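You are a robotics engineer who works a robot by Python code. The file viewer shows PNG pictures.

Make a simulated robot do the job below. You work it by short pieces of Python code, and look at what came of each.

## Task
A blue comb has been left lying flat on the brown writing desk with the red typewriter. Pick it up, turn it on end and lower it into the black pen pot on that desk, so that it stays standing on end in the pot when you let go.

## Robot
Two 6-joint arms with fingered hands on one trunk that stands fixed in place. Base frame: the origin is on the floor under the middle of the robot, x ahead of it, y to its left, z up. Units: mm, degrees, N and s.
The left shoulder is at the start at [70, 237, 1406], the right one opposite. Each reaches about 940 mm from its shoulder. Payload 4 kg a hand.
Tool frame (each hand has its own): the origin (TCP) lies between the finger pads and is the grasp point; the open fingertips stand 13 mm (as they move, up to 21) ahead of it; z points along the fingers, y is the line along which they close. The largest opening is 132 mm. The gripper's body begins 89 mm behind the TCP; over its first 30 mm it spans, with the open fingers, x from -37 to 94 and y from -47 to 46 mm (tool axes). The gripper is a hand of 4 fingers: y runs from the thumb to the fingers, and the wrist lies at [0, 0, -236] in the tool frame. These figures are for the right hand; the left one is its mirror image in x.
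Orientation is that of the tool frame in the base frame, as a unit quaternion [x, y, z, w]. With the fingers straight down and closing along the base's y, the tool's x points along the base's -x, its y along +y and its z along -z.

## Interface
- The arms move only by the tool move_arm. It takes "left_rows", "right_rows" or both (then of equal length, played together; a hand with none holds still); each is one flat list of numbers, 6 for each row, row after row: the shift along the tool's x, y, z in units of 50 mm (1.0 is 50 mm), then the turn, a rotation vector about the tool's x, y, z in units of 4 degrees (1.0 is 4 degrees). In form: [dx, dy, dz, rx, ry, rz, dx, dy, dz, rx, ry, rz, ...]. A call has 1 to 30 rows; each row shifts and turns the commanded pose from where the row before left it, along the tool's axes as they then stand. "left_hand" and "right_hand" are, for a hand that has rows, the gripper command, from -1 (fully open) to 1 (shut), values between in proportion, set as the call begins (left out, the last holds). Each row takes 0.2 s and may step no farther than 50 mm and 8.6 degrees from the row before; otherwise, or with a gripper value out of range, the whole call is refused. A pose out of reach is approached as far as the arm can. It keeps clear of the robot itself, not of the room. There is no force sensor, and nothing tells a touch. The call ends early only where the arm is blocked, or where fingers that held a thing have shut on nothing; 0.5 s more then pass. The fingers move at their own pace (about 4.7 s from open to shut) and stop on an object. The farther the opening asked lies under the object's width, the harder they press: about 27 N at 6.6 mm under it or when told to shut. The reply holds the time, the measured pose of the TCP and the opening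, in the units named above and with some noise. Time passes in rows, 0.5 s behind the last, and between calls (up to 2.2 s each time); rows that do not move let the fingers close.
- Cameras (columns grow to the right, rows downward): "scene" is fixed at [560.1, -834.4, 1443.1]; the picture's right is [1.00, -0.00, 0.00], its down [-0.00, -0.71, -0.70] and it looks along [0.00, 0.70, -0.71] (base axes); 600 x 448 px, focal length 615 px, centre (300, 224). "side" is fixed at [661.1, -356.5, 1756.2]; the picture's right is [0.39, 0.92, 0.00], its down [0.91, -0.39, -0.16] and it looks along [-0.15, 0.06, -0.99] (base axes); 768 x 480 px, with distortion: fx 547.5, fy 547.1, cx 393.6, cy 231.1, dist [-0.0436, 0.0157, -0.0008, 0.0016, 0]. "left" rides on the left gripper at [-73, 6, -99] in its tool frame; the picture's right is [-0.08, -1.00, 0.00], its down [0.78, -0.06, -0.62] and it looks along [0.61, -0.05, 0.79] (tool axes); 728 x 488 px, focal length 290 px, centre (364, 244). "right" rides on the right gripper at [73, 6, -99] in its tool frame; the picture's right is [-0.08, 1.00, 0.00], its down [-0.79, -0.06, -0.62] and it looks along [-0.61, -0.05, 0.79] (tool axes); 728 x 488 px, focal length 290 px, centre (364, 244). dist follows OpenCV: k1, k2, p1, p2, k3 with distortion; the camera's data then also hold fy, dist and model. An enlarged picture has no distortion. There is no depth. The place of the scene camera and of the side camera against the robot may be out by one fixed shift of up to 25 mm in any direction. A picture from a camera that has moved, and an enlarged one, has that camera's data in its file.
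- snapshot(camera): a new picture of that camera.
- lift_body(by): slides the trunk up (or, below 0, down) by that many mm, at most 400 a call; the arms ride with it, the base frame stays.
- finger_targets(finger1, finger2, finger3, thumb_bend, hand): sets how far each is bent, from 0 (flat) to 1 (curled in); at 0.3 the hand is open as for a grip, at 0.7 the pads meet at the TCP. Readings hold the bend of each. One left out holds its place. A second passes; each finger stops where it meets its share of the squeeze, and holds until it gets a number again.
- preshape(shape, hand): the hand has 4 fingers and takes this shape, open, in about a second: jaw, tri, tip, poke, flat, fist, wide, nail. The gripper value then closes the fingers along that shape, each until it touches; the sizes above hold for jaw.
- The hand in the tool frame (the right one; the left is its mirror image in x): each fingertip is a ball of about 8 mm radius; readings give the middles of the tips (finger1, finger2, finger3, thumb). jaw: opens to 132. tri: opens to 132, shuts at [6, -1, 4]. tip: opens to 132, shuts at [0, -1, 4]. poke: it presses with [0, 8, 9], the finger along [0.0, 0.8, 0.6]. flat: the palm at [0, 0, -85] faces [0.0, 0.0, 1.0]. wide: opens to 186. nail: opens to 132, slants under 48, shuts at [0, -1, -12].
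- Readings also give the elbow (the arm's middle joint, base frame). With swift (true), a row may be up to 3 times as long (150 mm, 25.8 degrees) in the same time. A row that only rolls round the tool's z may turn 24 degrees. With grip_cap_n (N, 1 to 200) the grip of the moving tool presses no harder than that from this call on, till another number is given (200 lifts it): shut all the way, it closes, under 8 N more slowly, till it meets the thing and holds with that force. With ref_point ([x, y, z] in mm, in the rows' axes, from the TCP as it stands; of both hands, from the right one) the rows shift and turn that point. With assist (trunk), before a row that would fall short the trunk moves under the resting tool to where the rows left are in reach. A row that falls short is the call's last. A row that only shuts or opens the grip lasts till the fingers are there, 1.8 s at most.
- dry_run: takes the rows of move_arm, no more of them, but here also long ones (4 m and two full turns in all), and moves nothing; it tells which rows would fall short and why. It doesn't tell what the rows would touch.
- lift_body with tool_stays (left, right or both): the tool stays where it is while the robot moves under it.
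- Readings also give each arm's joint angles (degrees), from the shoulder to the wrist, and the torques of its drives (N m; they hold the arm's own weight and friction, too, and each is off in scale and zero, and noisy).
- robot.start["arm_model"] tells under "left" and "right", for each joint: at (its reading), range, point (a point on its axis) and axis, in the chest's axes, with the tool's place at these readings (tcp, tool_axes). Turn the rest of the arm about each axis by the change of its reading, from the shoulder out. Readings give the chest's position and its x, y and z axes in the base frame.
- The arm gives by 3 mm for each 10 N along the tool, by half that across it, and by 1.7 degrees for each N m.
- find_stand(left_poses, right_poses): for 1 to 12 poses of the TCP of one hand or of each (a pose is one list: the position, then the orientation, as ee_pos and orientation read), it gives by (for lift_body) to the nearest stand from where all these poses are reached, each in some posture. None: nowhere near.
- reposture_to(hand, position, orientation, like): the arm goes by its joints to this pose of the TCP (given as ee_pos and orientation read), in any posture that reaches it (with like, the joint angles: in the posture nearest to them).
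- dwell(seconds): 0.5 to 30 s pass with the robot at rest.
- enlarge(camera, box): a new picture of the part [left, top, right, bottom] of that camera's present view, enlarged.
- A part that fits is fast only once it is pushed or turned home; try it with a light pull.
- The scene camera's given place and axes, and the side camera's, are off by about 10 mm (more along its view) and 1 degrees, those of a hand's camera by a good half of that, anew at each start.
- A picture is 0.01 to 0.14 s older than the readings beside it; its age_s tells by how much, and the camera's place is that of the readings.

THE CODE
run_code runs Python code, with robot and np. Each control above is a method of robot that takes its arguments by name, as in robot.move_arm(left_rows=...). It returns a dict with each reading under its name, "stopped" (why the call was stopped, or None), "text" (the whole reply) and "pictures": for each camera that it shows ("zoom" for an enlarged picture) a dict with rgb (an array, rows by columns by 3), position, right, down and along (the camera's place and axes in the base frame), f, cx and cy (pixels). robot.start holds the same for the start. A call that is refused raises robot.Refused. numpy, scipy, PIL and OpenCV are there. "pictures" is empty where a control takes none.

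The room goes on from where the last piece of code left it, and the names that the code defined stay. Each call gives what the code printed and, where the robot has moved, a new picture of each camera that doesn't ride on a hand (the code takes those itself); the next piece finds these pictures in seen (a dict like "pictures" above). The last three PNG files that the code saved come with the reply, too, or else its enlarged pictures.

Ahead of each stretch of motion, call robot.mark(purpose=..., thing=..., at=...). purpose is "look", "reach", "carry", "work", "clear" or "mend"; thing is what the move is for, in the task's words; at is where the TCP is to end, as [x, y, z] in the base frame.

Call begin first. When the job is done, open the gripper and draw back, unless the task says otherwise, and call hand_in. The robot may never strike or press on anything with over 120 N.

Request:
begin()

```text
The code runs in /workdir/runs/start0.
time: 0.0
left_ee_pos: [698.7, 236.6, 1023.2]
left_orientation: [0.0, 1.0, 0.0, 0.0]
left_finger_gap: 131.6
left_shape: jaw
left_bend: [0.3, 0.3, 0.3, 0.3]
left_fingertips: [[-22.8, 73.9, 4.3], [-0.4, 74.8, 5.5], [23.2, 73.6, 5.0], [-0.5, -75.2, 4.1]]
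left_joint angles: [49.2, 0.0, 0.0, 56.9, 0.0, -106.0, 90.0]
left_joint torques: [16.2, 2.48, -0.08, 8.17, 0.19, 0.16, -0.04]
left_elbow: [361.4, 236.9, 1195.0]
right_ee_pos: [378.5, -547.9, 960.7]
right_orientation: [0.0, 1.0, 0.0, 0.0]
right_finger_gap: 132.0
right_shape: jaw
right_bend: [0.3, 0.3, 0.3, 0.3]
right_fingertips: [[23.0, 74.1, 5.7], [0.0, 74.4, 5.7], [-22.8, 74.6, 4.8], [0.1, -75.0, 3.8]]
right_joint angles: [-32.3, 88.1, 0.0, 103.1, 80.1, -59.0, -74.7]
right_joint torques: [6.27, 9.58, -0.28, 0.41, 0.05, -0.21, -0.12]
right_elbow: [89.3, -596.8, 1379.3]
trunk travel left (down, up): [-888.0, 52.0]
chest position: [0.5, -0.5, 1404.7]
chest axes: [[1.0, 0.0002, -0.0003], [-0.0002, 1.0, 0.0001], [0.0003, -0.0001, 1.0]]
at 0 s; pictures: scene, side
```

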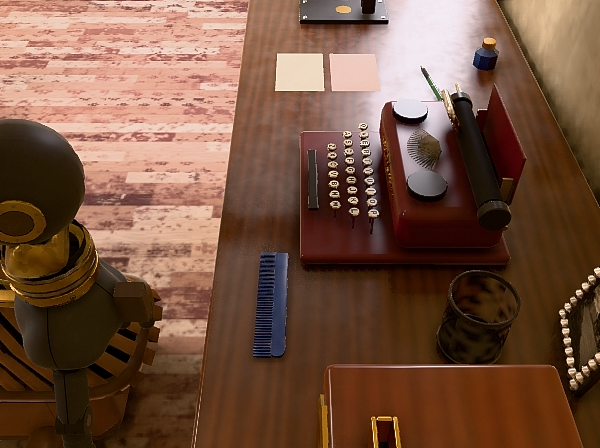

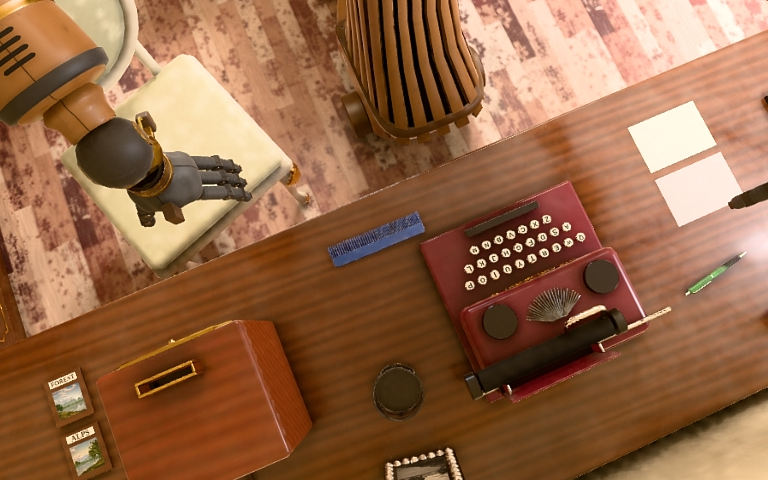

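```python
s=robot.start
print(s.keys())
for k,v in s['pictures'].items():
    print(k,{a:(b if a!='rgb' else b.shape) for a,b in v.items()})
print(s['arm_model'])
a=robot.enlarge(camera='scene',box=[220,235,330,375])
b=robot.enlarge(camera='side',box=[315,195,440,280])
c=robot.enlarge(camera='scene',box=[410,250,550,380])
for r in (a,b,c):
    print({a:(b if a!='rgb' else b.shape) for a,b in r['pictures']['zoom'].items()})
```

```text
dict_keys(['stopped', 'text', 'time', 'left_ee_pos', 'left_orientation', 'left_finger_gap', 'left_shape', 'left_bend', 'left_fingertips', 'left_joint angles', 'left_joint torques', 'left_elbow', 'right_ee_pos', 'right_orientation', 'right_finger_gap', 'right_shape', 'right_bend', 'right_fingertips', 'right_joint angles', 'right_joint torques', 'right_elbow', 'trunk travel left (down, up)', 'chest position', 'chest axes', 'pictures', 'arm_model'])
scene {'position': array([ 560.1, -834.4, 1443.1]), 'right': array([ 1.    , -0.0035,  0.    ]), 'down': array([-0.0025, -0.7146, -0.6996]), 'along': array([ 0.0025,  0.6996, -0.7146]), 'f': 615.4, 'cx': 300.0, 'cy': 224.0, 'age_s': 0.028, 'rgb': (448, 600, 3)}
right {'position': array([ 305.2, -541.8, 1060.4]), 'right': array([7.74e-02, 9.97e-01, 9.00e-04]), 'down': array([ 0.7843, -0.0614,  0.6173]), 'along': array([ 0.6155, -0.0471, -0.7868]), 'f': 289.8, 'cx': 364.0, 'cy': 244.0, 'age_s': 0.026, 'rgb': (488, 728, 3)}
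left {'position': array([ 772.2,  242.9, 1122.2]), 'right': array([ 7.78e-02, -9.97e-01, -6.00e-04]), 'down': array([-0.7847, -0.0616,  0.6169]), 'along': array([-0.615 , -0.0475, -0.7871]), 'f': 289.8, 'cx': 364.0, 'cy': 244.0, 'age_s': 0.047, 'rgb': (488, 728, 3)}
side {'position': array([ 661.1, -356.5, 1756.2]), 'right': array([0.391 , 0.9204, 0.    ]), 'down': array([ 0.9082, -0.3858, -0.1626]), 'along': array([-0.1496,  0.0636, -0.9867]), 'f': 547.5, 'cx': 393.6, 'cy': 231.1, 'fy': 547.1, 'dist': array([-0.0436,  0.0157, -0.0008,  0.0016,  0.    ]), 'model': 'radial', 'age_s': 0.03, 'rgb': (480, 768, 3)}
{'left': {'at': [49.18, 0.0, 0.0, 56.85, -0.01, -106.04, 89.99], 'range': [[-66.0, 170.0], [-23.0, 147.0], [0.0, 0.0], [2.0, 144.0], [-164.0, 164.0], [-115.0, 115.0], [-172.0, 172.0]], 'point': [[69.6, 163.9, 0.3], [69.6, 236.8, 0.3], [150.9, 236.8, -70.0], [361.3, 236.8, -210.2], [475.0, 236.8, -210.1], [698.2, 236.9, -145.8], [698.2, 236.9, -200.8]], 'axis': [[0.0, -1.0, 0.0001], [0.6534, 0.0001, 0.757], [0.0, 0.0, 0.0], [0.0, -1.0, 0.0], [-0.961, -0.0001, -0.2766], [0.0001, -1.0, -0.0001], [-0.0003, -0.0001, 1.0]], 'slides': [False, False, False, False, False, False, False], 'tcp': [698.3, 236.9, -382.2], 'tool_axes': [[-1.0, 0.0002, -0.0003], [0.0002, 1.0, 0.0001], [0.0003, 0.0001, -1.0]]}, 'right': {'at': [-32.34, 88.14, 0.0, 103.08, 80.09, -59.01, -74.73], 'range': [[-66.0, 170.0], [-23.0, 147.0], [0.0, 0.0], [2.0, 144.0], [-164.0, 164.0], [-115.0, 115.0], [-172.0, 172.0]], 'point': [[69.6, -163.7, 0.3], [69.6, -236.6, 0.3], [67.7, -344.1, -2.6], [89.7, -594.8, -26.2], [185.6, -600.5, -87.1], [377.7, -548.0, -206.6], [377.8, -548.0, -261.6]], 'axis': [[0.0, -1.0, 0.0001], [-0.8451, 0.0, 0.5346], [0.0, 0.0, 0.0], [0.5343, -0.0324, 0.8447], [0.8271, 0.2262, -0.5145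], [0.2638, -0.9646, -0.0001], [0.0003, 0.0002, -1.0]], 'slides': [False, False, False, False, False, False, False], 'tcp': [377.8, -547.9, -443.0], 'tool_axes': [[-1.0, -0.0005, -0.0003], [-0.0005, 1.0, 0.0002], [0.0003, 0.0002, -1.0]]}}
{'position': array([ 560.1, -834.4, 1443.1]), 'right': array([ 1.    , -0.0035,  0.    ]), 'down': array([-0.0025, -0.7146, -0.6996]), 'along': array([ 0.0025,  0.6996, -0.7146]), 'f': 1969.4, 'cx': 380.0, 'cy': -35.2, 'age_s': 0.028, 'rgb': (448, 600, 3)}
{'position': array([ 661.1, -356.5, 1756.2]), 'right': array([0.391 , 0.9204, 0.    ]), 'down': array([ 0.9082, -0.3858, -0.1626]), 'along': array([-0.1496,  0.0636, -0.9867]), 'f': 3084.2, 'cx': 475.1, 'cy': 203.6, 'age_s': 0.03, 'rgb': (480, 768, 3)}
{'position': array([ 560.1, -834.4, 1443.1]), 'right': array([ 1.    , -0.0035,  0.    ]), 'down': array([-0.0025, -0.7146, -0.6996]), 'along': array([ 0.0025,  0.6996, -0.7146]), 'f': 2120.9, 'cx': -320.3, 'cy': -89.6, 'age_s': 0.028, 'rgb': (448, 600, 3)}
at 0 s; pictures: 002_zoom.png, 003_zoom.png, 004_zoom.png
```

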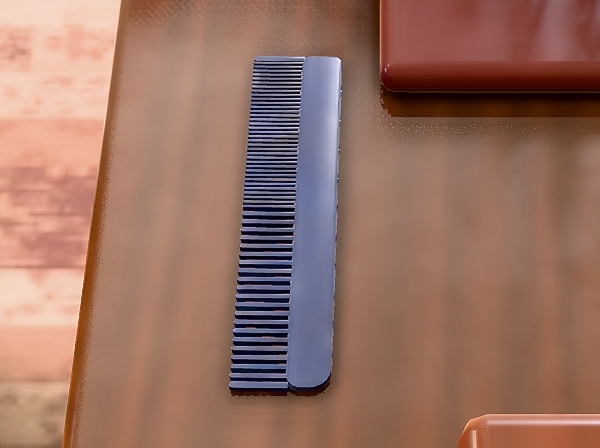

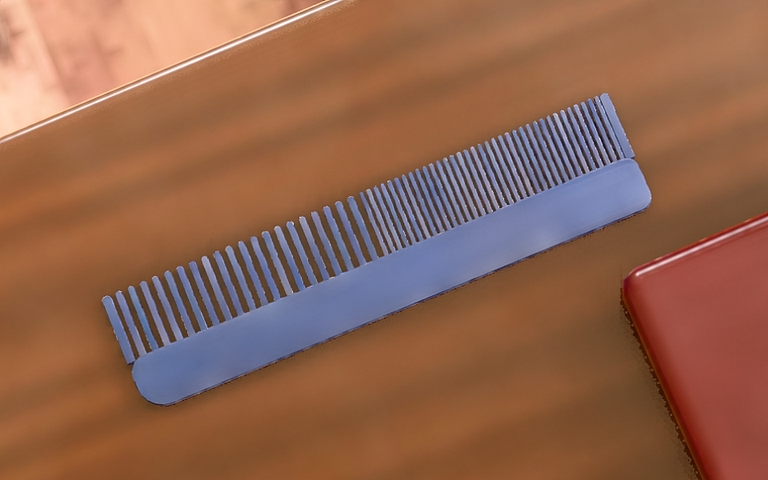

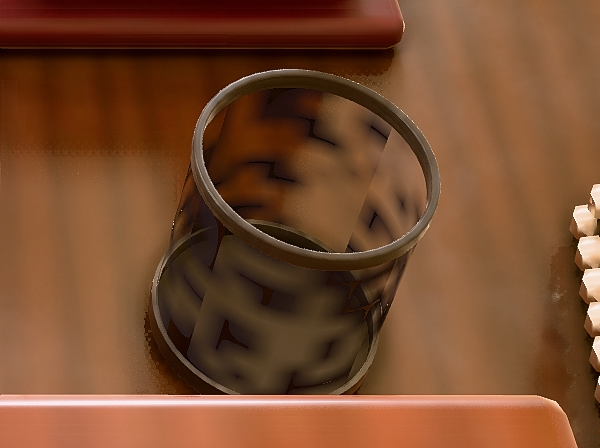

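```python
from PIL import Image
d=robot.enlarge(camera='side',box=[350,350,450,430])
Z={'a':a['pictures']['zoom'],'b':b['pictures']['zoom'],'c':c['pictures']['zoom'],'d':d['pictures']['zoom']}
Image.fromarray(Z['d']['rgb']).save('d.png')
Image.fromarray(s['pictures']['right']['rgb']).save('r.png')
Image.fromarray(s['pictures']['left']['rgb']).save('l.png')
print({k:v for k,v in Z['d'].items() if k!='rgb'})
```

```text
{'position': array([ 661.1, -356.5, 1756.2]), 'right': array([0.391 , 0.9204, 0.    ]), 'down': array([ 0.9082, -0.3858, -0.1626]), 'along': array([-0.1496,  0.0636, -0.9867]), 'f': 3237.7, 'cx': 346.5, 'cy': -705.6, 'age_s': 0.03}
at 0 s; pictures: d.png, r.png, l.png
```

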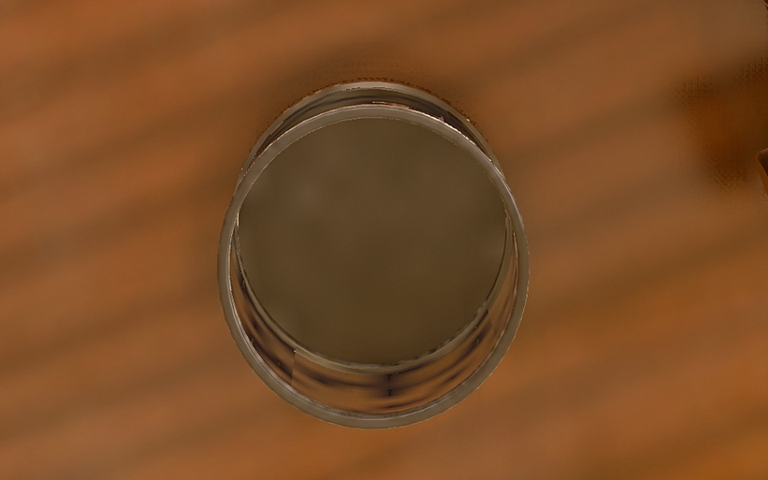

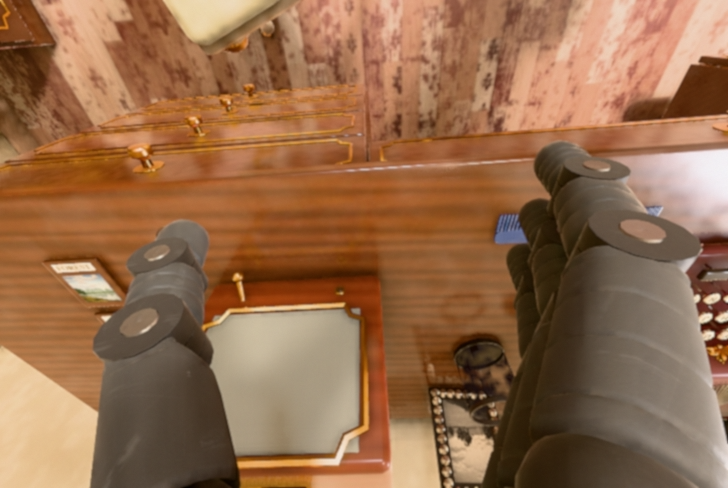

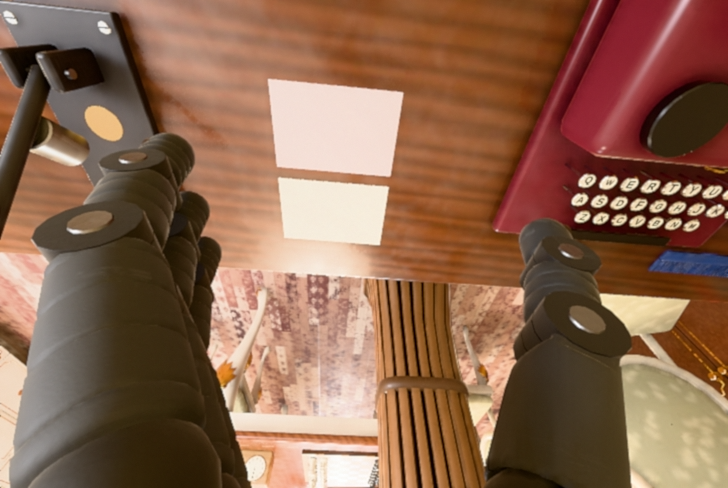

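```python
import cv2
from scipy.spatial.transform import Rotation as R
def ray(c,u,v):
    if 'dist' in c:
        K=np.array([[c['f'],0,c['cx']],[0,c['fy'],c['cy']],[0,0,1]])
        x,y=cv2.undistortPoints(np.array([[[u,v]]],float),K,np.array(c['dist']))[0,0]
    else:
        x,y=(u-c['cx'])/c['f'],(v-c['cy'])/c['f']
    d=c['along']+x*c['right']+y*c['down']
    return np.array(c['position'],float),d/np.linalg.norm(d)
def tri(*obs):
    A=np.zeros((3,3));B=np.zeros(3);rs=[]
    for c,u,v in obs:
        p,d=ray(c,u,v);M=np.eye(3)-np.outer(d,d);A+=M;B+=M@p;rs.append((p,M))
    X=np.linalg.solve(A,B)
    return X.round(1),[round(float(np.linalg.norm(M@(X-p))),1) for p,M in rs]
def onz(c,u,v,z):
    p,d=ray(c,u,v);return (p+d*(z-p[2])/d[2]).round(1)
def proj(c,X):
    q=np.array(X)-c['position'];z=q@c['along']
    x,y=q@c['right']/z,q@c['down']/z
    if 'dist' in c:
        k1,k2,p1,p2,k3=c['dist'];r2=x*x+y*y;k=1+k1*r2+k2*r2**2
        x,y=x*k+2*p1*x*y+p2*(r2+2*x*x),y*k+p1*(r2+2*y*y)+2*p2*x*y
        return np.array([c['cx']+c['f']*x,c['cy']+c['fy']*y])
    return np.array([c['cx']+c['f']*x,c['cy']+c['f']*y])
A_,B_=Z['a'],Z['b']
print('teeth far',tri((A_,254,57),(B_,607,93)))
print('teeth near',tri((A_,229,388),(B_,102,298)))
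print('junc far',tri((A_,304,57),(B_,634,157)))
print('junc near',tri((A_,287,387),(B_,129,364)))
print('typewriter corner',tri((A_,386,68),(B_,630,277)))
P=s['pictures'];S,D,L,Rr=P['scene'],P['side'],P['left'],P['right']
print('paper')
for o in [((277,53),(693,101),(278,178)),((323,53),(717,144),(277,177))]: pass
pp=[((277,53),(693,101),(284,238)),((323,53),(717,144),(278,178)),((325,91),(651,173),(389,186)),((275,91),(628,129),(380,245)),((330,54),(721,152),(277,168)),((375,54),(746,196),(268,79)),((380,91),(679,227),(403,92)),((332,91),(654,180),(390,176))]
for a_,b_,c_ in pp:
    print(tri((S,*a_),(D,*b_)),tri((S,*a_),(L,*c_)),tri((D,*b_),(L,*c_)))
print('pot rim',tri((Z['c'],316,168),(Z['d'],373,267)))
print('pot base',tri((Z['c'],264,313),(Z['d'],372,224)))
```

```text
teeth far (array([ 500.8, -240.7,  778.6]), [4.6, 4.6])
teeth near (array([ 498.9, -415.5,  781.3]), [4.0, 4.0])
junc far (array([ 523.5, -241.1,  779. ]), [4.5, 4.5])
junc near (array([ 521.7, -415.5,  781.8]), [3.8, 3.8])
typewriter corner (array([ 560.2, -259.3,  791.9]), [4.6, 4.6])
paper
(array([509.3, 336.1, 767. ]), [6.5, 6.5]) (array([509.6, 339.1, 770.6]), [8.5, 8.5]) (array([500.7, 341.2, 767.8]), [3.8, 3.8])
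(array([605.1, 337.8, 766. ]), [8.1, 8.1]) (array([606.2, 338.9, 769.1]), [8.4, 8.4]) (array([595.9, 343.2, 763.4]), [1.6, 1.6])
(array([605.5, 193.8, 766.4]), [7.3, 7.3]) (array([605.7, 194. , 769.2]), [7.9, 7.9]) (array([597.6, 195.3, 767.9]), [1.0, 1.0])
(array([509.6, 193.7, 766.4]), [5.5, 5.5]) (array([508.3, 194.7, 771.1]), [8.7, 8.7]) (array([502.2, 195. , 771.8]), [3.7, 3.7])
(array([621. , 340.5, 761.8]), [7.3, 7.3]) (array([620.1, 338.9, 767.2]), [9.4, 9.4]) (array([612.3, 341.3, 766.7]), [2.6, 2.6])
(array([716.5, 345. , 758.9]), [8.1, 8.1]) (array([717.5, 341.2, 762.2]), [6.8, 6.8]) (array([709.6, 344.3, 761.5]), [1.3, 1.3])
(array([715.7, 196.6, 763.5]), [5.1, 5.1]) (array([715.3, 193.9, 765.9]), [5.1, 5.1]) (array([710.6, 195.3, 767.9]), [0.1, 0.1])
(array([619.4, 192.5, 767.1]), [6.9, 6.9]) (array([619.4, 194.5, 768.5]), [7.7, 7.7]) (array([611.4, 195.5, 766. ]), [1.3, 1.3])
pot rim (array([ 772.7, -395.9,  870.9]), [3.7, 3.7])
pot base (array([ 772.4, -395.2,  783.3]), [3.9, 3.9])
at 0 s; pictures: none, as the robot has not moved
```

```python
def zoom(name,cam,box,save=True):
    r=robot.enlarge(camera=cam,box=box);Z[name]=r['pictures']['zoom']
    if save: Image.fromarray(Z[name]['rgb']).save(name+'.png')
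    return Z[name]
def tips(r,h):
    Rm=R.from_quat(r[h+'_orientation']).as_matrix()
    return np.array(r[h+'_ee_pos'])+np.array(r[h+'_fingertips'])@Rm.T
def draw(c,pts,name,rad=None):
    im=c['rgb'].copy()
    for X in pts:
        u=proj(c,X);z=(np.array(X)-c['position'])@c['along']
        cv2.circle(im,(int(round(u[0])),int(round(u[1]))),int(rad*c['f']/z) if rad else 2,(0,255,0),1)
    Image.fromarray(im).save(name+'.png')
zoom('e','side',[125,140,265,240]);draw(Z['e'],tips(s,'right'),'e',8)
zoom('f','side',[620,90,768,235]);draw(Z['f'],tips(s,'left'),'f',8)
zoom('g','scene',[0,260,200,448]);draw(Z['g'],tips(s,'right'),'g',8)
for n,h in (('e','right'),('f','left'),('g','right')): print([proj(Z[n],X).round(1) for X in tips(s,h)])
```

```text
[array([622.3, 117.4]), array([648.5, 181.4]), array([673.7, 244.8]), array([200.5, 360.3])]
[array([919. , 272.9]), array([891.6, 226.4]), array([862. , 178.5]), array([587. , 359.2])]
[array([212.2, 120.1]), array([268.5, 119.3]), array([323.9, 117.4]), array([174.3, 475.6])]
at 0 s; pictures: e.png, f.png, g.png
```

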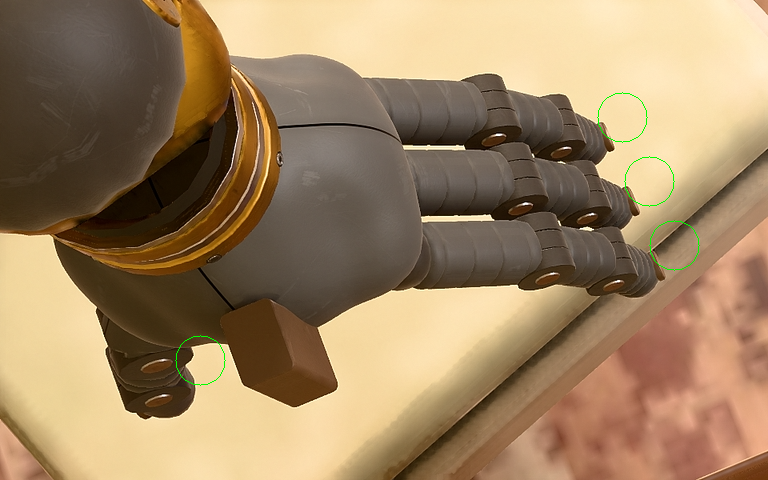

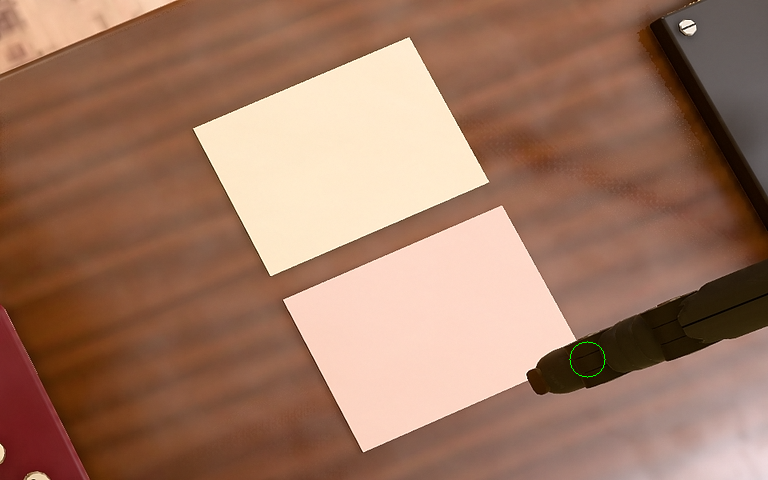

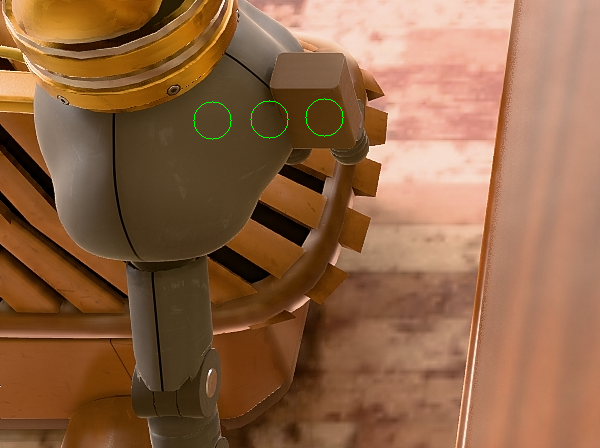

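```python
zoom('h','scene',[260,20,400,125])
zoom('i','left',[220,70,460,255])
zoom('j','right',[480,170,728,370])
```

```text
at 0 s; pictures: h.png, i.png, j.png
```

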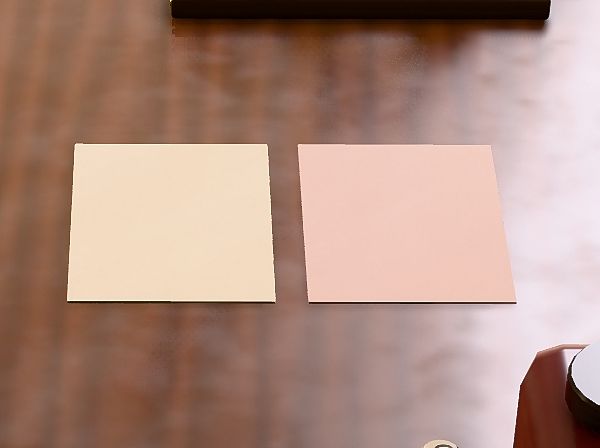

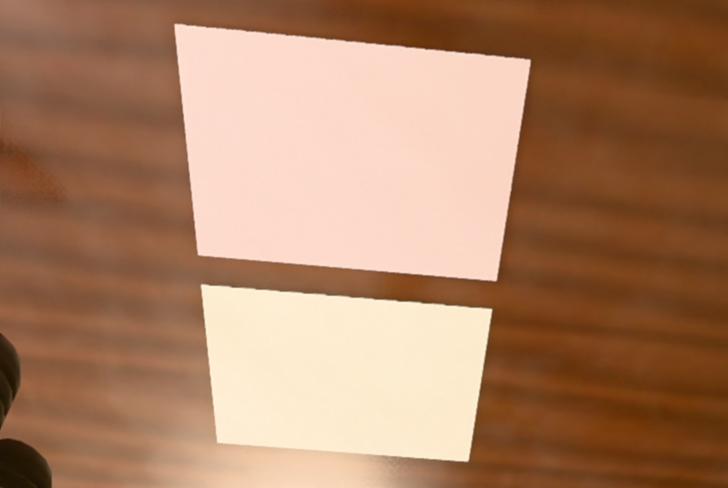

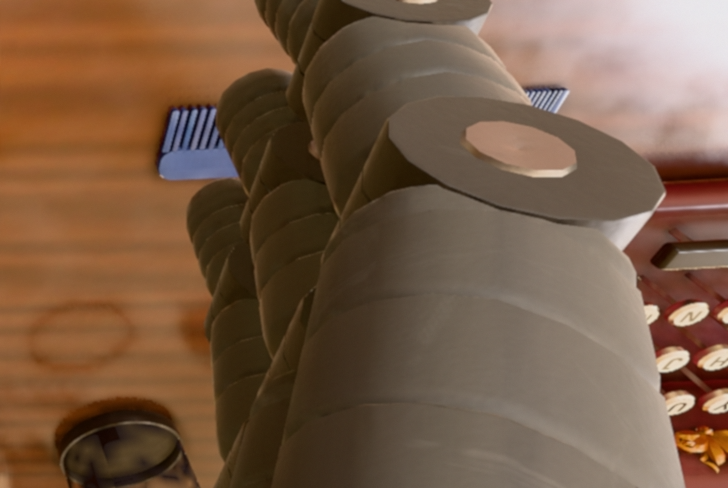

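```python
zoom('k','side',[80,300,330,480])
zoom('m','scene',[300,300,600,448])
zoom('n','left',[560,160,728,290])
```

```text
at 0 s; pictures: k.png, m.png, n.png
```

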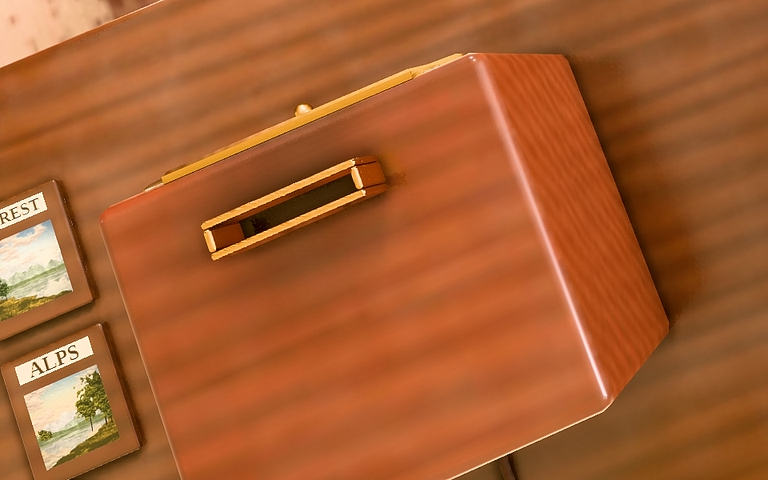

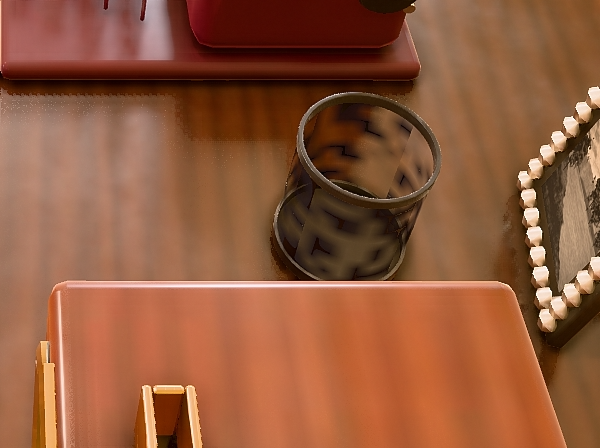

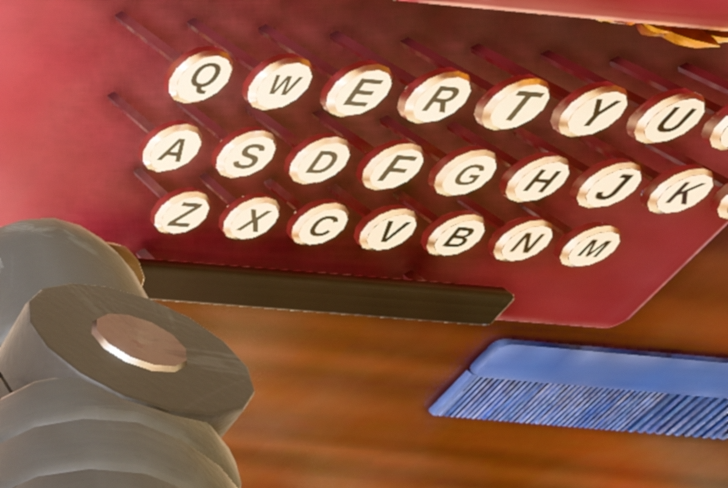

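```python
zoom('o','side',[455,200,595,300])
zoom('p','scene',[295,115,400,225])
zoom('q','right',[330,260,530,488])
```

```text
at 0 s; pictures: o.png, p.png, q.png
```

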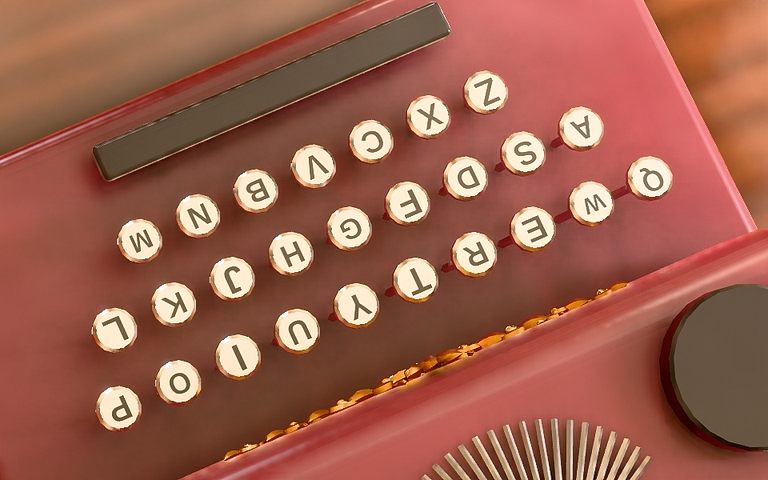

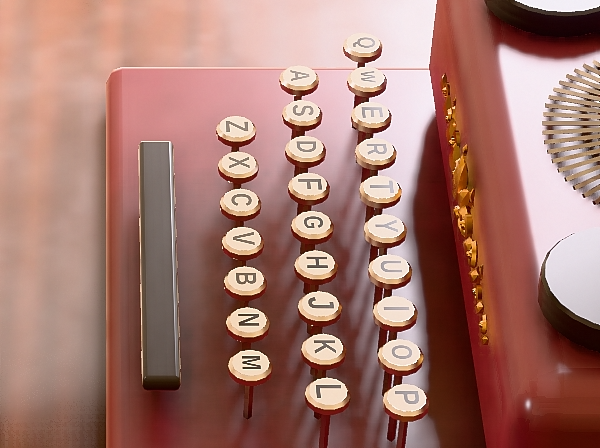

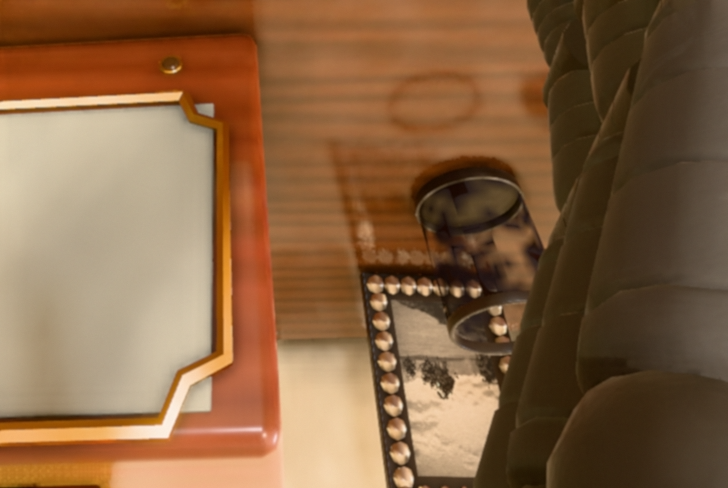

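```python
from scipy.optimize import least_squares
camof={'a':'scene','c':'scene','g':'scene','h':'scene','m':'scene','p':'scene','b':'side','d':'side','e':'side','f':'side','k':'side','o':'side','i':'left','n':'left','j':'right','q':'right','R0':'right','L0':'left','S0':'scene','D0':'side'}
Z['R0']=Rr;Z['L0']=L;Z['S0']=S;Z['D0']=D
obs={
'tf':[('a',254,57),('b',607,93),('n',429,409),('j',570,89)],
'tn':[('a',229,388),('b',102,298),('j',169,108)],
'jf':[('a',304,57),('b',634,157),('n',468,371)],
'jn':[('a',287,387),('b',129,364),('j',162,152)],
'p1':[('h',75,143),('f',409,37.5),('i',217,443)],
'p2':[('h',267,144),('f',489,182),('i',201,284)],
'p3':[('h',275,301),('f',270,276),('i',492,309)],
'p4':[('h',67,301),('f',193,128),('i',469,461)],
'p5':[('h',298,144),('f',502,205),('i',198,255)],
'p6':[('h',491,145),('i',174,24)],
'p7':[('h',516,302),('f',363,452),('i',530,60)],
'p8':[('h',309,302),('f',283,299),('i',497,281)],
'Q':[('o',651,178),('p',362,45),('n',203,77)],
'A':[('o',582,128),('p',298,77),('n',174,149)],
'Zk':[('o',486,92),('p',236,128),('n',183,214)],
'M':[('o',140,240),('p',249,364),('n',593,247)],
'N':[('o',199,215),('p',247,321),('n',526,242),('j',690,314)],
'U':[('o',297,330),('p',390,268),('n',671,119)],
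'J':[('o',232,279),('p',320,305),('n',613,186),('j',671,360)],
'Pk':[('o',119,408),('p',406,399)],
'rim':[('c',316,168),('d',373,267)],
}
tr,tl=tips(s,'right'),tips(s,'left')
known=[(tr[0],'e',587,143,6),(tr[1],'e',612,207,6),(tr[2],'e',637,272,6),(tr[3],'e',168,392,6),(tl[3],'f',552,375,6),(tr[2],'g',350,147,4),(tr[1],'g',294,147,4),
 (tr[0],'R0',561,168,3),(tr[3],'R0',183,243,3),(tr[1],'j',265,112,10),(tr[2],'j',224,216,10),(tl[2],'L0',168,158,3),(tl[3],'L0',545,243,3)]
names=['scene','side','left','right']
def corr(c,p):
    M=np.array([c['right'],c['down'],c['along']]).T
    M2=M@R.from_rotvec(np.radians(p[3:6])).as_matrix()
    o=dict(c);o['position']=c['position']+M@p[:3];o['right'],o['down'],o['along']=M2.T
    return o
def BA(verbose=True):
    keys=list(obs)
    X0=np.array([tri(*[(Z[n],u,v) for n,u,v in obs[k]])[0] for k in keys])
    def res(x):
        cp={n:x[6*i:6*i+6] for i,n in enumerate(names)};X=dict(zip(keys,x[24:].reshape(-1,3)))
        C={n:corr(Z[n],cp[camof[n]]) for n in camof};r=[]
        for k in keys:
            for n,u,v in obs[k]: r+=list((proj(C[n],X[k])-[u,v])/2.0)
        for Xk,n,u,v,sg in known: r+=list((proj(C[n],Xk)-[u,v])/sg)
        for n in names:
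            r+=list(cp[n]/(np.array([15,15,20,1,1,1]) if n in('scene','side') else np.array([4,4,5,.5,.5,.5])))
        zp=np.array([X['p%d'%i][2] for i in range(1,9)]);r+=list((zp-zp.mean())/0.3)
        zc=np.array([X[k][2] for k in('tf','tn','jf','jn')]);r+=list((zc-zc.mean())/0.3)
        r.append((zc.mean()-zp.mean()-3.5)/1.5)
        r+= [(X['Q'][2]-X['Pk'][2])/.3,(X['Zk'][2]-X['M'][2])/.3]
        return np.array(r)
    so=least_squares(res,np.r_[np.zeros(24),X0.ravel()],loss='soft_l1')
    cp={n:so.x[6*i:6*i+6] for i,n in enumerate(names)};X=dict(zip(keys,so.x[24:].reshape(-1,3)))
    sd=np.sqrt(np.diag(np.linalg.inv(so.jac.T@so.jac)))[24:].reshape(-1,3)
    if verbose:
        print('rms',np.sqrt(np.mean(so.fun**2)),np.abs(so.fun).max())
        for n in names: print(n,cp[n].round(2))
        for k,e in zip(keys,sd): print(k,X[k].round(1),e.round(1))
    return cp,X
cp,X=BA()
C=lambda n: corr(Z[n],cp[camof[n]])
print('pot base',tri((C('c'),264,313),(C('d'),372,224),(C('q'),469,205)))
print('box',tri((C('k'),474,55),(C('m'),55,285),(C('q'),272,445)),tri((C('k'),608,405),(C('m'),508,285)))
print('hand box',tri((C('g'),343,53),(C('e'),338,388)),tri((C('g'),342,87),(C('e'),245,385)),tri((C('g'),275,53),(C('e'),268,298)),tri((C('g'),270,88),(C('e'),220,322)))
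```

```text
rms 2.4103094415224042 32.027875221363
scene [-11.52  -8.09   5.61   0.33  -0.14  -0.44]
side [20.84 -5.64  4.11  0.19 -0.69  0.05]
left [ 1.84  0.65 12.03 -0.71  0.39 -0.74]
right [ 1.54 -1.04  6.04  0.05  0.23 -0.14]
tf [ 492.4 -229.2  784.2] [1.5 1.5 1.6]
tn [ 490.4 -403.   784.2] [1.3 1.  1.6]
jf [ 514.6 -229.4  784.2] [1.6 1.5 1.6]
jn [ 513.4 -402.6  784.3] [1.4 1.  1.6]
p1 [499.4 332.5 781.8] [2.9 4.3 2. ]
p2 [593.6 332.7 781.8] [3.  4.2 2. ]
p3 [594.  194.6 781.9] [2.7 3.2 1.9]
p4 [499.8 194.1 781.9] [2.5 3.3 1.9]
p5 [608.5 332.8 781.8] [3.1 4.2 2. ]
p6 [702.4 332.9 781.9] [3.4 4.1 2. ]
p7 [702.8 195.3 781.8] [3.  3.1 1.9]
p8 [608.9 194.6 781.9] [2.7 3.2 1.9]
Q [6.510e+02 8.000e-01 8.409e+02] [2.2 2.  1.7]
A [625.1 -10.8 833.2] [2.1 2.  1.7]
Zk [599.4 -33.7 825.6] [2.  2.  1.6]
M [ 599.8 -170.8  825.7] [1.8 1.6 1.6]
N [ 599.8 -147.8  826. ] [1.8 1.6 1.6]
U [ 651.3 -135.9  841.2] [2.  1.7 1.7]
J [ 625.7 -147.8  833.8] [1.9 1.6 1.6]
Pk [ 651.8 -204.2  840.9] [1.9 1.4 1.7]
rim [ 763.9 -381.4  875.1] [2.1 1.4 2.3]
pot base (array([ 762.8, -381.9,  791.1]), [0.8, 0.8, 0.5])
box (array([ 572.7, -542.8,  988.2]), [0.4, 0.1, 0.3]) (array([ 766.3, -541. ,  987.2]), [0.4, 0.4])
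hand box (array([ 437.8, -534.3, 1087.7]), [5.0, 5.0]) (array([ 436.6, -553.1, 1096.6]), [0.8, 0.8]) (array([ 415.3, -540.3, 1096.3]), [0.8, 0.8]) (array([ 416.7, -553.9, 1096.5]), [0.6, 0.6])
at 0 s; pictures: none, as the robot has not moved
```

```python
known[11]=(tl[0],'L0',168,158,3)
cp,X=BA()
print('pot base',tri((C('c'),264,313),(C('d'),372,224),(C('q'),469,205)))
print('box',tri((C('k'),474,55),(C('m'),55,285),(C('q'),272,445)),tri((C('k'),608,405),(C('m'),508,285)))
zc=X['tf'][2]
for u,v in [(607,93),(102,298),(645,208),(170,403),(400,310),(350,196)]: print(onz(C('b'),u,v,zc))
zr=X['rim'][2]
for u,v in [(218,267),(529,267),(231,267),(517,267),(373,105),(373,429)]: print('rim',onz(C('d'),u,v,zr))
am=s['arm_model']['right']
at=np.array(am['at']);pts_=np.array(am['point']);ax=np.array(am['axis']);rng=np.array(am['range'])
def fk(q,chest=np.array([0.5,-0.5,1404.7])):
    Rm=np.eye(3);t=np.zeros(3);J=[]
    for i in range(7):
        J.append(Rm@pts_[i]+t+chest)
        if i==2: continue
        Ri=R.from_rotvec(ax[i]/np.linalg.norm(ax[i])*np.radians(q[i]-at[i])).as_matrix()
        t=t+Rm@(pts_[i]-Ri@pts_[i]);Rm=Rm@Ri
    return Rm@np.array(am['tcp'])+t+chest,Rm@np.array(am['tool_axes']).T,np.array(J)
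idx=[0,1,3,4,5,6]
def ik(p,Rm,q0,dz=0):
    ch=np.array([0.5,-0.5,1404.7+dz])
    def f(x):
        q=np.zeros(7);q[idx]=x;a,b,_=fk(q,ch)
        return np.r_[a-p,R.from_matrix(b@Rm.T).as_rotvec()*300]
    so=least_squares(f,np.array(q0,float)[idx]);q=np.zeros(7);q[idx]=so.x
    return q,np.linalg.norm(so.fun)
q0=np.array(s['right_joint angles'])
RgB=np.array([[0,-1,0],[-1,0,0],[0,0,-1.]]).T
for dz in (0,-50,-100):
  for z in (780,850,930):
    q,e=ik(np.array([512,-352,z]),RgB,q0,dz);print(dz,z,q.round(0),round(e,1))
```

```text
rms 0.3828600047597653 1.6268946297939995
scene [-12.18  -7.12   2.01   0.47   0.02  -0.38]
side [16.44 -5.73 -1.    0.13 -0.33  0.17]
left [-2.12  0.08  6.02 -0.47  0.21 -0.65]
right [ 1.4  -1.1   5.91 -0.    0.27  0.02]
tf [ 493.9 -227.4  783.8] [1.1 1.  1.5]
tn [ 491.5 -402.3  783.8] [1.1 0.9 1.5]
jf [ 516.2 -227.7  783.8] [1.2 1.  1.5]
jn [ 514.6 -401.9  783.9] [1.1 0.9 1.5]
p1 [502.3 339.2 781.9] [2.  1.6 1.8]
p2 [597.3 339.2 781.8] [1.9 1.5 1.8]
p3 [597.2 199.6 781.9] [1.7 1.2 1.8]
p4 [502.4 199.3 781.9] [1.8 1.3 1.8]
p5 [612.2 339.3 781.9] [1.9 1.4 1.8]
p6 [707.1 339.2 781.9] [1.8 1.5 1.8]
p7 [707.  200.  781.9] [1.6 1.2 1.8]
p8 [612.3 199.5 781.9] [1.7 1.2 1.8]
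Q [654.    3.4 841.5] [1.2 1.2 1.3]
A [627.8  -8.1 833.6] [1.2 1.2 1.4]
Zk [601.9 -31.1 825.9] [1.2 1.2 1.3]
M [ 602.  -169.3  825.9] [1.1 1.2 1.4]
N [ 602.  -146.1  826.3] [1.1 1.2 1.4]
U [ 653.8 -134.4  841.7] [1.1 1.4 1.4]
J [ 628.1 -146.2  834.2] [1.1 1.3 1.4]
Pk [ 654.1 -203.1  841.5] [1.2 1.2 1.4]
rim [ 766.1 -381.8  875.8] [1.5 1.3 2.1]
pot base (array([ 765.3, -381.8,  790.9]), [0.9, 0.6, 0.6])
box (array([ 573.3, -543.5,  988.5]), [0.7, 0.2, 0.7]) (array([ 767.6, -542.7,  988.4]), [0.3, 0.3])
[ 493.9 -227.5  783.8]
[ 491.6 -402.1  783.8]
[ 533.1 -231.3  783.8]
[ 531.2 -394.8  783.8]
[ 532.5 -316.2  783.8]
[ 492.3 -316.6  783.8]
rim [ 750.1 -419.3  875.8]
rim [ 782.1 -344.   875.8]
rim [ 751.4 -416.1  875.8]
rim [ 780.9 -346.9  875.8]
rim [ 727.9 -365.4  875.8]
rim [ 803.6 -397.8  875.8]
0 780 [  12.   14.    0.   73.   13.  -86. -184.] 0.0
0 850 [  12.   16.    0.   85.   16.  -97. -181.] 0.0
0 930 [  13.   19.    0.   96.   20. -109. -178.] 0.0
-50 780 [  11.   15.    0.   82.   15.  -94. -182.] 0.0
-50 850 [  12.   18.    0.   92.   18. -105. -179.] 0.0
-50 930 [  16.   21.    0.  101.   22. -116. -176.] 0.0
-100 780 [  12.   17.    0.   90.   17. -102. -180.] 0.0
-100 850 [  14.   20.    0.   98.   21. -112. -177.] 0.0
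-100 930 [  20.   22.    0.  105.   25. -123. -173.] 0.0
at 0 s; pictures: none, as the robot has not moved
```

```python
RgA=np.array([[0,1,0],[1,0,0],[0,0,-1.]]).T
def Rfin(az,pitch):
    base=np.array([[0,0,1],[0,-1,0],[1,0,0.]]).T
    return R.from_euler('z',az,degrees=True).as_matrix()@R.from_euler('y',pitch,degrees=True).as_matrix()@base
for dz in (0,):
  for z in (790,850,930):
    qg,e=ik(np.array([512,-285,z]),RgA,q0,dz);print(dz,z,qg.round(0),round(e,1))
for dz in (0,-50):
  for az in (-10,0,10,20):
    for pitch,x in ((0,758),(10,790)):
      for z in (900,1020):
        q,e=ik(np.array([x,-382,z]),Rfin(az,pitch),[25,10,0,40,0,30,-80],dz);print(dz,az,pitch,z,q.round(0),round(e,1))
print('tw', onz(C('a'),382,90,780),onz(C('a'),500,92,780),onz(C('b'),621,290,790),onz(C('b'),700,470,790),tri((C('a'),386,68),(C('b'),630,277)))
print('knob',tri((C('S0'),494,215),(C('D0'),472,385)))
print('frame',tri((C('m'),526,179),(C('D0'),451,451)),tri((C('m'),547,321),(C('D0'),390,465)))
```

```text
0 790 [ 11.   6.   0.  78.   6. -89.  -1.] 0.0
0 850 [ 11.   7.   0.  88.   7. -99.  -0.] 0.0
0 930 [  14.    8.    0.   99.    9. -112.    1.] 0.0
0 -10 0 900 [25.  9.  0. 34. 12. 30. 88.] 0.0
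0 -10 0 1020 [14. 12.  0. 71. 70.  7. 32.] 0.0
0 -10 10 900 [ 28.   9.   0.  37. 197. -14. -97.] 0.0
0 -10 10 1020 [ 20.  12.   0.  70. 163.  12. -61.] 0.0
0 0 0 900 [ 27.  12.   0.  30. -10.  34. 109.] 0.0
0 0 0 1020 [ 15.  17.   0.  70. 148.  -8. -42.] 0.0
0 0 10 900 [ 30.  13.   0.  34. 155. -19. -56.] 0.0
0 0 10 1020 [ 20.  16.   0.  69.  47. -11.  58.] 0.0
0 10 0 900 [ 37.  15.   0.  10. -25.  49. 120.] 1.8
0 10 0 1020 [ 16.  20.   0.  65. 130. -20. -21.] 0.0
0 10 10 900 [ 36.  16.   0.  20. 139. -33. -45.] 0.0
0 10 10 1020 [ 22.  20.   0.  64.  86. -20.  21.] 0.0
0 20 0 900 [  38.   18.    0.   10.  -38.   54. -230.] 16.9
0 20 0 1020 [  21.   23.    0.   57.  -53.   34. -198.] 0.0
0 20 10 900 [ 42.  18.   0.  10. 129. -44. -40.] 13.8
0 20 10 1020 [ 26.  23.   0.  56. 101. -33.   5.] 0.0
-50 -10 0 900 [18. 10.  0. 54. 23. 18. 78.] 0.0
-50 -10 0 1020 [ 14.  13.   0.  81. 133.   9. -30.] 0.0
-50 -10 10 900 [23. 10.  0. 55. 73.  4. 27.] 0.0
-50 -10 10 1020 [ 20.  13.   0.  79. 171.  20. -69.] 0.0
-50 0 0 900 [ 19.  14.   0.  52. 167. -20. -64.] 0.0
-50 0 0 1020 [14. 19.  0. 79. 68. -5. 40.] 0.0
-50 0 10 900 [ 23.  14.   0.  53. 122.  -9. -21.] 0.0
-50 0 10 1020 [ 20.  18.   0.  77.  30. -18.  77.] 0.0
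-50 10 0 900 [ 22.  17.   0.  45. 147. -31. -44.] 0.0
-50 10 0 1020 [ 15.  23.   0.  75. 109. -16.   3.] 0.0
-50 10 10 900 [ 26.  17.   0.  46. 118. -23. -17.] 0.0
-50 10 10 1020 [ 22.  22.   0.  73.  68. -23.  42.] 0.0
-50 20 0 900 [  29.   20.    0.   33.  -42.   45. -218.] 0.0
-50 20 0 1020 [  19.   26.    0.   68.  -62.   30. -184.] 0.0
-50 20 10 900 [ 33.  20.   0.  34. 118. -38. -21.] 0.0
-50 20 10 1020 [ 25.  25.   0.  65.  89. -33.  21.] 0.0
tw [ 551.6 -243.8  780. ] [ 604.6 -244.7  780. ] [ 555.  -249.5  790. ] [ 617.  -249.5  790. ] (array([ 553.2, -246. ,  797.3]), [0.1, 0.1])
knob (array([ 793.9, -272.2,  905.9]), [0.7, 0.7])
frame (array([ 896.1, -340.4,  792.2]), [0.2, 0.2]) (array([ 877.3, -444.3,  791.2]), [0.6, 0.6])
at 0 s; pictures: none, as the robot has not moved
```

```python
cmd={'p':np.array(s['right_ee_pos'],float),'R':R.from_quat(s['right_orientation']).as_matrix()}
def rows_for(poses,p=None,Rm=None):
    p=cmd['p'] if p is None else p;Rm=cmd['R'] if Rm is None else Rm;out=[]
    for p2,R2 in poses:
        out+=list(Rm.T@(p2-p)/50)+list(np.degrees(R.from_matrix(Rm.T@R2).as_rotvec())/4);p,Rm=p2,R2
    return [float(v) for v in out]
def show(r):
    for k in('stopped','time','right_ee_pos','right_orientation','right_finger_gap','right_bend','right_fingertips','right_joint angles','right_joint torques','chest position'): print(k,r.get(k))
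def go(poses,**kw):
    global last
    last=robot.move_arm(right_rows=rows_for(poses),**kw)
    cmd['p'],cmd['R']=np.array(poses[-1][0],float),poses[-1][1];show(last);return last
def ease(t): return t*t*(3-2*t)
def slerp(R0,R1,t): return R0@R.from_rotvec(R.from_matrix(R0.T@R1).as_rotvec()*t).as_matrix()
def line(p1,R1,n,e=ease):
    p0,R0=cmd['p'],cmd['R'];p1=np.array(p1,float)
    return [(p0+(p1-p0)*e(i/n),slerp(R0,R1,e(i/n))) for i in range(1,n+1)]
robot.mark(purpose='reach',thing='blue comb',at=[513,-285,790])
r=robot.preshape(shape='nail',hand='right');show(r);print(r['text'])
sn=robot.snapshot(camera='right');Z['r1']=sn['pictures']['right'];Image.fromarray(Z['r1']['rgb']).save('r1.png')
zoom('e2','side',[125,130,285,240])
```

```text
stopped None
time 0.9
right_ee_pos [378.5, -547.9, 960.7]
right_orientation [0.0, 1.0, 0.0, 0.0]
right_finger_gap 132.1
right_bend [0.06, 0.3, 0.06, 0.25]
right_fingertips [[22.8, 98.4, -9.3], [0.0, 74.4, 5.7], [-23.2, 98.0, -8.5], [0.0, -75.7, 3.9]]
right_joint angles [-32.3, 88.1, 0.0, 103.1, 80.1, -59.0, -74.7]
right_joint torques [6.22, 9.67, -0.36, 0.34, 0.08, -0.2, -0.14]
chest position [0.5, -0.5, 1404.7]
time: 0.9
left_ee_pos: [698.7, 236.7, 1023.3]
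left_orientation: [0.0, 1.0, 0.0, 0.0]
left_finger_gap: 131.6
left_shape: jaw
left_bend: [0.3, 0.3, 0.3, 0.3]
left_fingertips: [[-22.8, 73.9, 4.3], [-0.4, 74.8, 5.5], [23.2, 73.6, 5.0], [-0.5, -75.2, 4.1]]
left_joint angles: [49.2, 0.0, 0.0, 56.9, 0.0, -106.0, 90.0]
left_joint torques: [16.46, 2.25, -0.05, 8.38, 0.14, 0.23, -0.03]
left_elbow: [361.4, 236.9, 1195.0]
right_ee_pos: [378.5, -547.9, 960.7]
right_orientation: [0.0, 1.0, 0.0, 0.0]
right_finger_gap: 132.1
right_shape: nail
right_bend: [0.06, 0.3, 0.06, 0.25]
right_fingertips: [[22.8, 98.4, -9.3], [0.0, 74.4, 5.7], [-23.2, 98.0, -8.5], [0.0, -75.7, 3.9]]
right_joint angles: [-32.3, 88.1, 0.0, 103.1, 80.1, -59.0, -74.7]
right_joint torques: [6.22, 9.67, -0.36, 0.34, 0.08, -0.2, -0.14]
right_elbow: [89.3, -596.8, 1379.3]
trunk travel left (down, up): [-888.0, 52.0]
chest position: [0.5, -0.5, 1404.7]
chest axes: [[1.0, 0.0002, -0.0003], [-0.0002, 1.0, 0.0001], [0.0003, -0.0001, 1.0]]
at 1 s; pictures: scene, side, r1.png, e2.png
```

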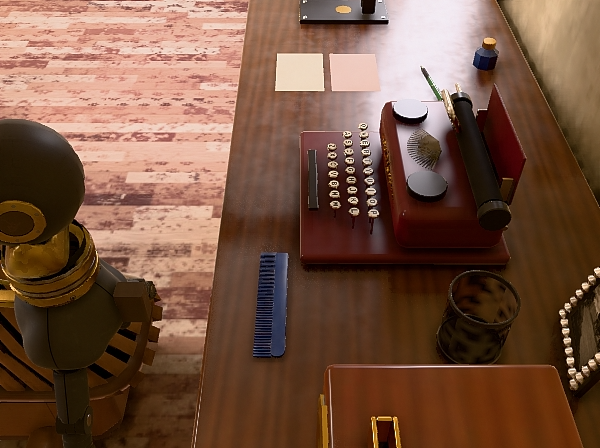

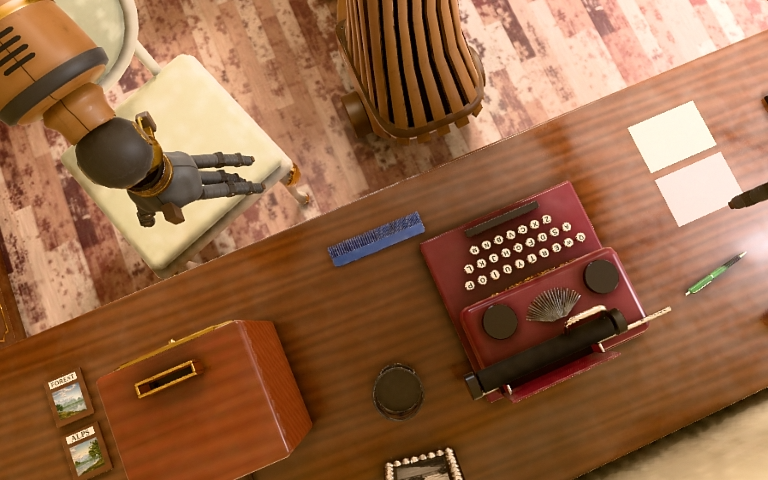

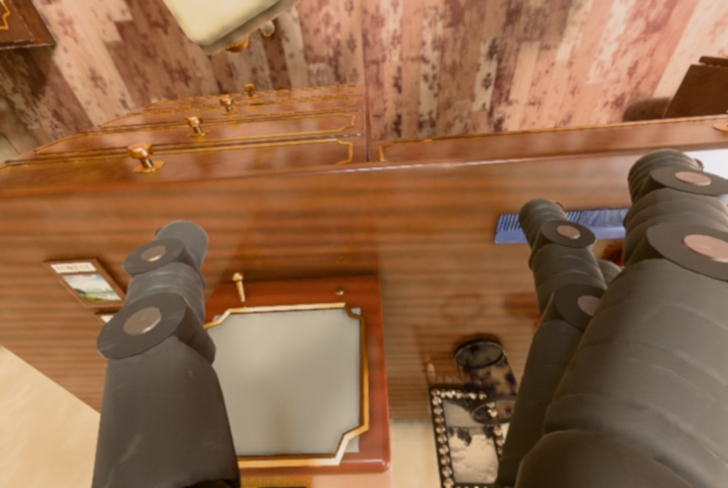

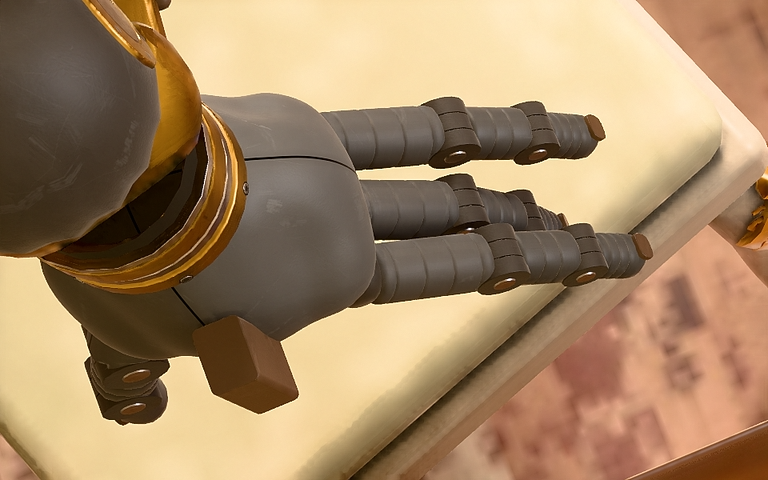

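```python
Rg=R.from_euler('z',-0.7,degrees=True).as_matrix()@RgA
ph=np.array([512.5,-289,900.])
path=line(ph,Rg,16)
def check(path,q,dz=0,every=1):
    for i,(p,Rm) in enumerate(path):
        q,e=ik(p,Rm,q,dz);_,_,J=fk(q,np.array([0.5,-0.5,1404.7+dz]))
        if i%every==0 or i==len(path)-1: print(i,p.round(0),q[idx].round(0),round(e,1),'wrist',J[5].round(0),'f3',(p+Rm@[-23,98,-9]).round(0))
    return q
check(path,q0)
rw=np.array(rows_for(path)).reshape(-1,6);print(np.linalg.norm(rw[:,:3],axis=1).max()*50,np.linalg.norm(rw[:,3:],axis=1).max()*4)
print(robot.dry_run(right_rows=rows_for(path))['text'])
```

```text
0 [ 380. -545.  960.] [-27.  82. 103.  76. -65. -75.] 0.0 wrist [ 380. -545. 1196.] f3 [ 405. -447.  969.]
1 [ 384. -537.  958.] [-22.  76. 104.  71. -71. -72.] 0.0 wrist [ 384. -537. 1194.] f3 [ 414. -441.  967.]
2 [ 391. -524.  955.] [-18.  70. 104.  66. -78. -68.] 0.0 wrist [ 391. -524. 1191.] f3 [ 428. -430.  964.]
3 [ 399. -507.  951.] [-13.  63. 104.  61. -84. -63.] 0.0 wrist [ 399. -508. 1188.] f3 [ 446. -418.  960.]
4 [ 410. -488.  947.] [ -9.  56. 105.  55. -90. -57.] 0.0 wrist [ 410. -488. 1183.] f3 [ 466. -405.  956.]
5 [ 421. -466.  941.] [ -5.  50. 105.  49. -95. -50.] 0.0 wrist [ 421. -466. 1178.] f3 [ 488. -391.  950.]
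6 [ 433. -443.  936.] [ -2.  43. 105.  43. -99. -43.] 0.0 wrist [ 433. -443. 1172.] f3 [ 510. -378.  945.]
7 [ 446. -418.  930.] [   1.   36.  104.   37. -102.  -36.] 0.0 wrist [ 445. -419. 1167.] f3 [ 531. -366.  939.]
8 [ 458. -394.  925.] [   4.   30.  103.   31. -105.  -29.] 0.0 wrist [ 458. -394. 1161.] f3 [ 551. -355.  934.]
9 [ 470. -371.  919.] [   6.   25.  102.   26. -107.  -23.] 0.0 wrist [ 470. -371. 1156.] f3 [ 567. -345.  928.]
10 [ 481. -349.  914.] [   8.   20.  100.   21. -108.  -17.] 0.0 wrist [ 481. -349. 1150.] f3 [ 581. -337.  923.]
11 [ 492. -329.  909.] [   9.   16.   99.   17. -108.  -11.] 0.0 wrist [ 491. -329. 1146.] f3 [ 592. -329.  918.]
12 [ 500. -313.  906.] [  11.   13.   97.   13. -108.   -6.] 0.0 wrist [ 500. -313. 1142.] f3 [ 600. -323.  915.]
13 [ 507. -300.  903.] [  12.   10.   96.   11. -107.   -2.] 0.0 wrist [ 507. -300. 1139.] f3 [ 606. -318.  912.]
14 [ 511. -292.  901.] [  12.    9.   95.    9. -107.    1.] 0.0 wrist [ 511. -292. 1137.] f3 [ 609. -314.  910.]
15 [ 512. -289.  900.] [  12.    8.   95.    8. -107.    1.] 0.0 wrist [ 512. -289. 1136.] f3 [ 610. -313.  909.]
27.770969053472417 8.458837890625002
every row is in reach
right fingertips at the last pose, as now bent (base frame): [[611.0, -267.0, 910.0], [586.0, -290.0, 896.0], [611.0, -313.0, 910.0], [436.0, -288.0, 897.0]]
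at 1 s; pictures: scene, side
```

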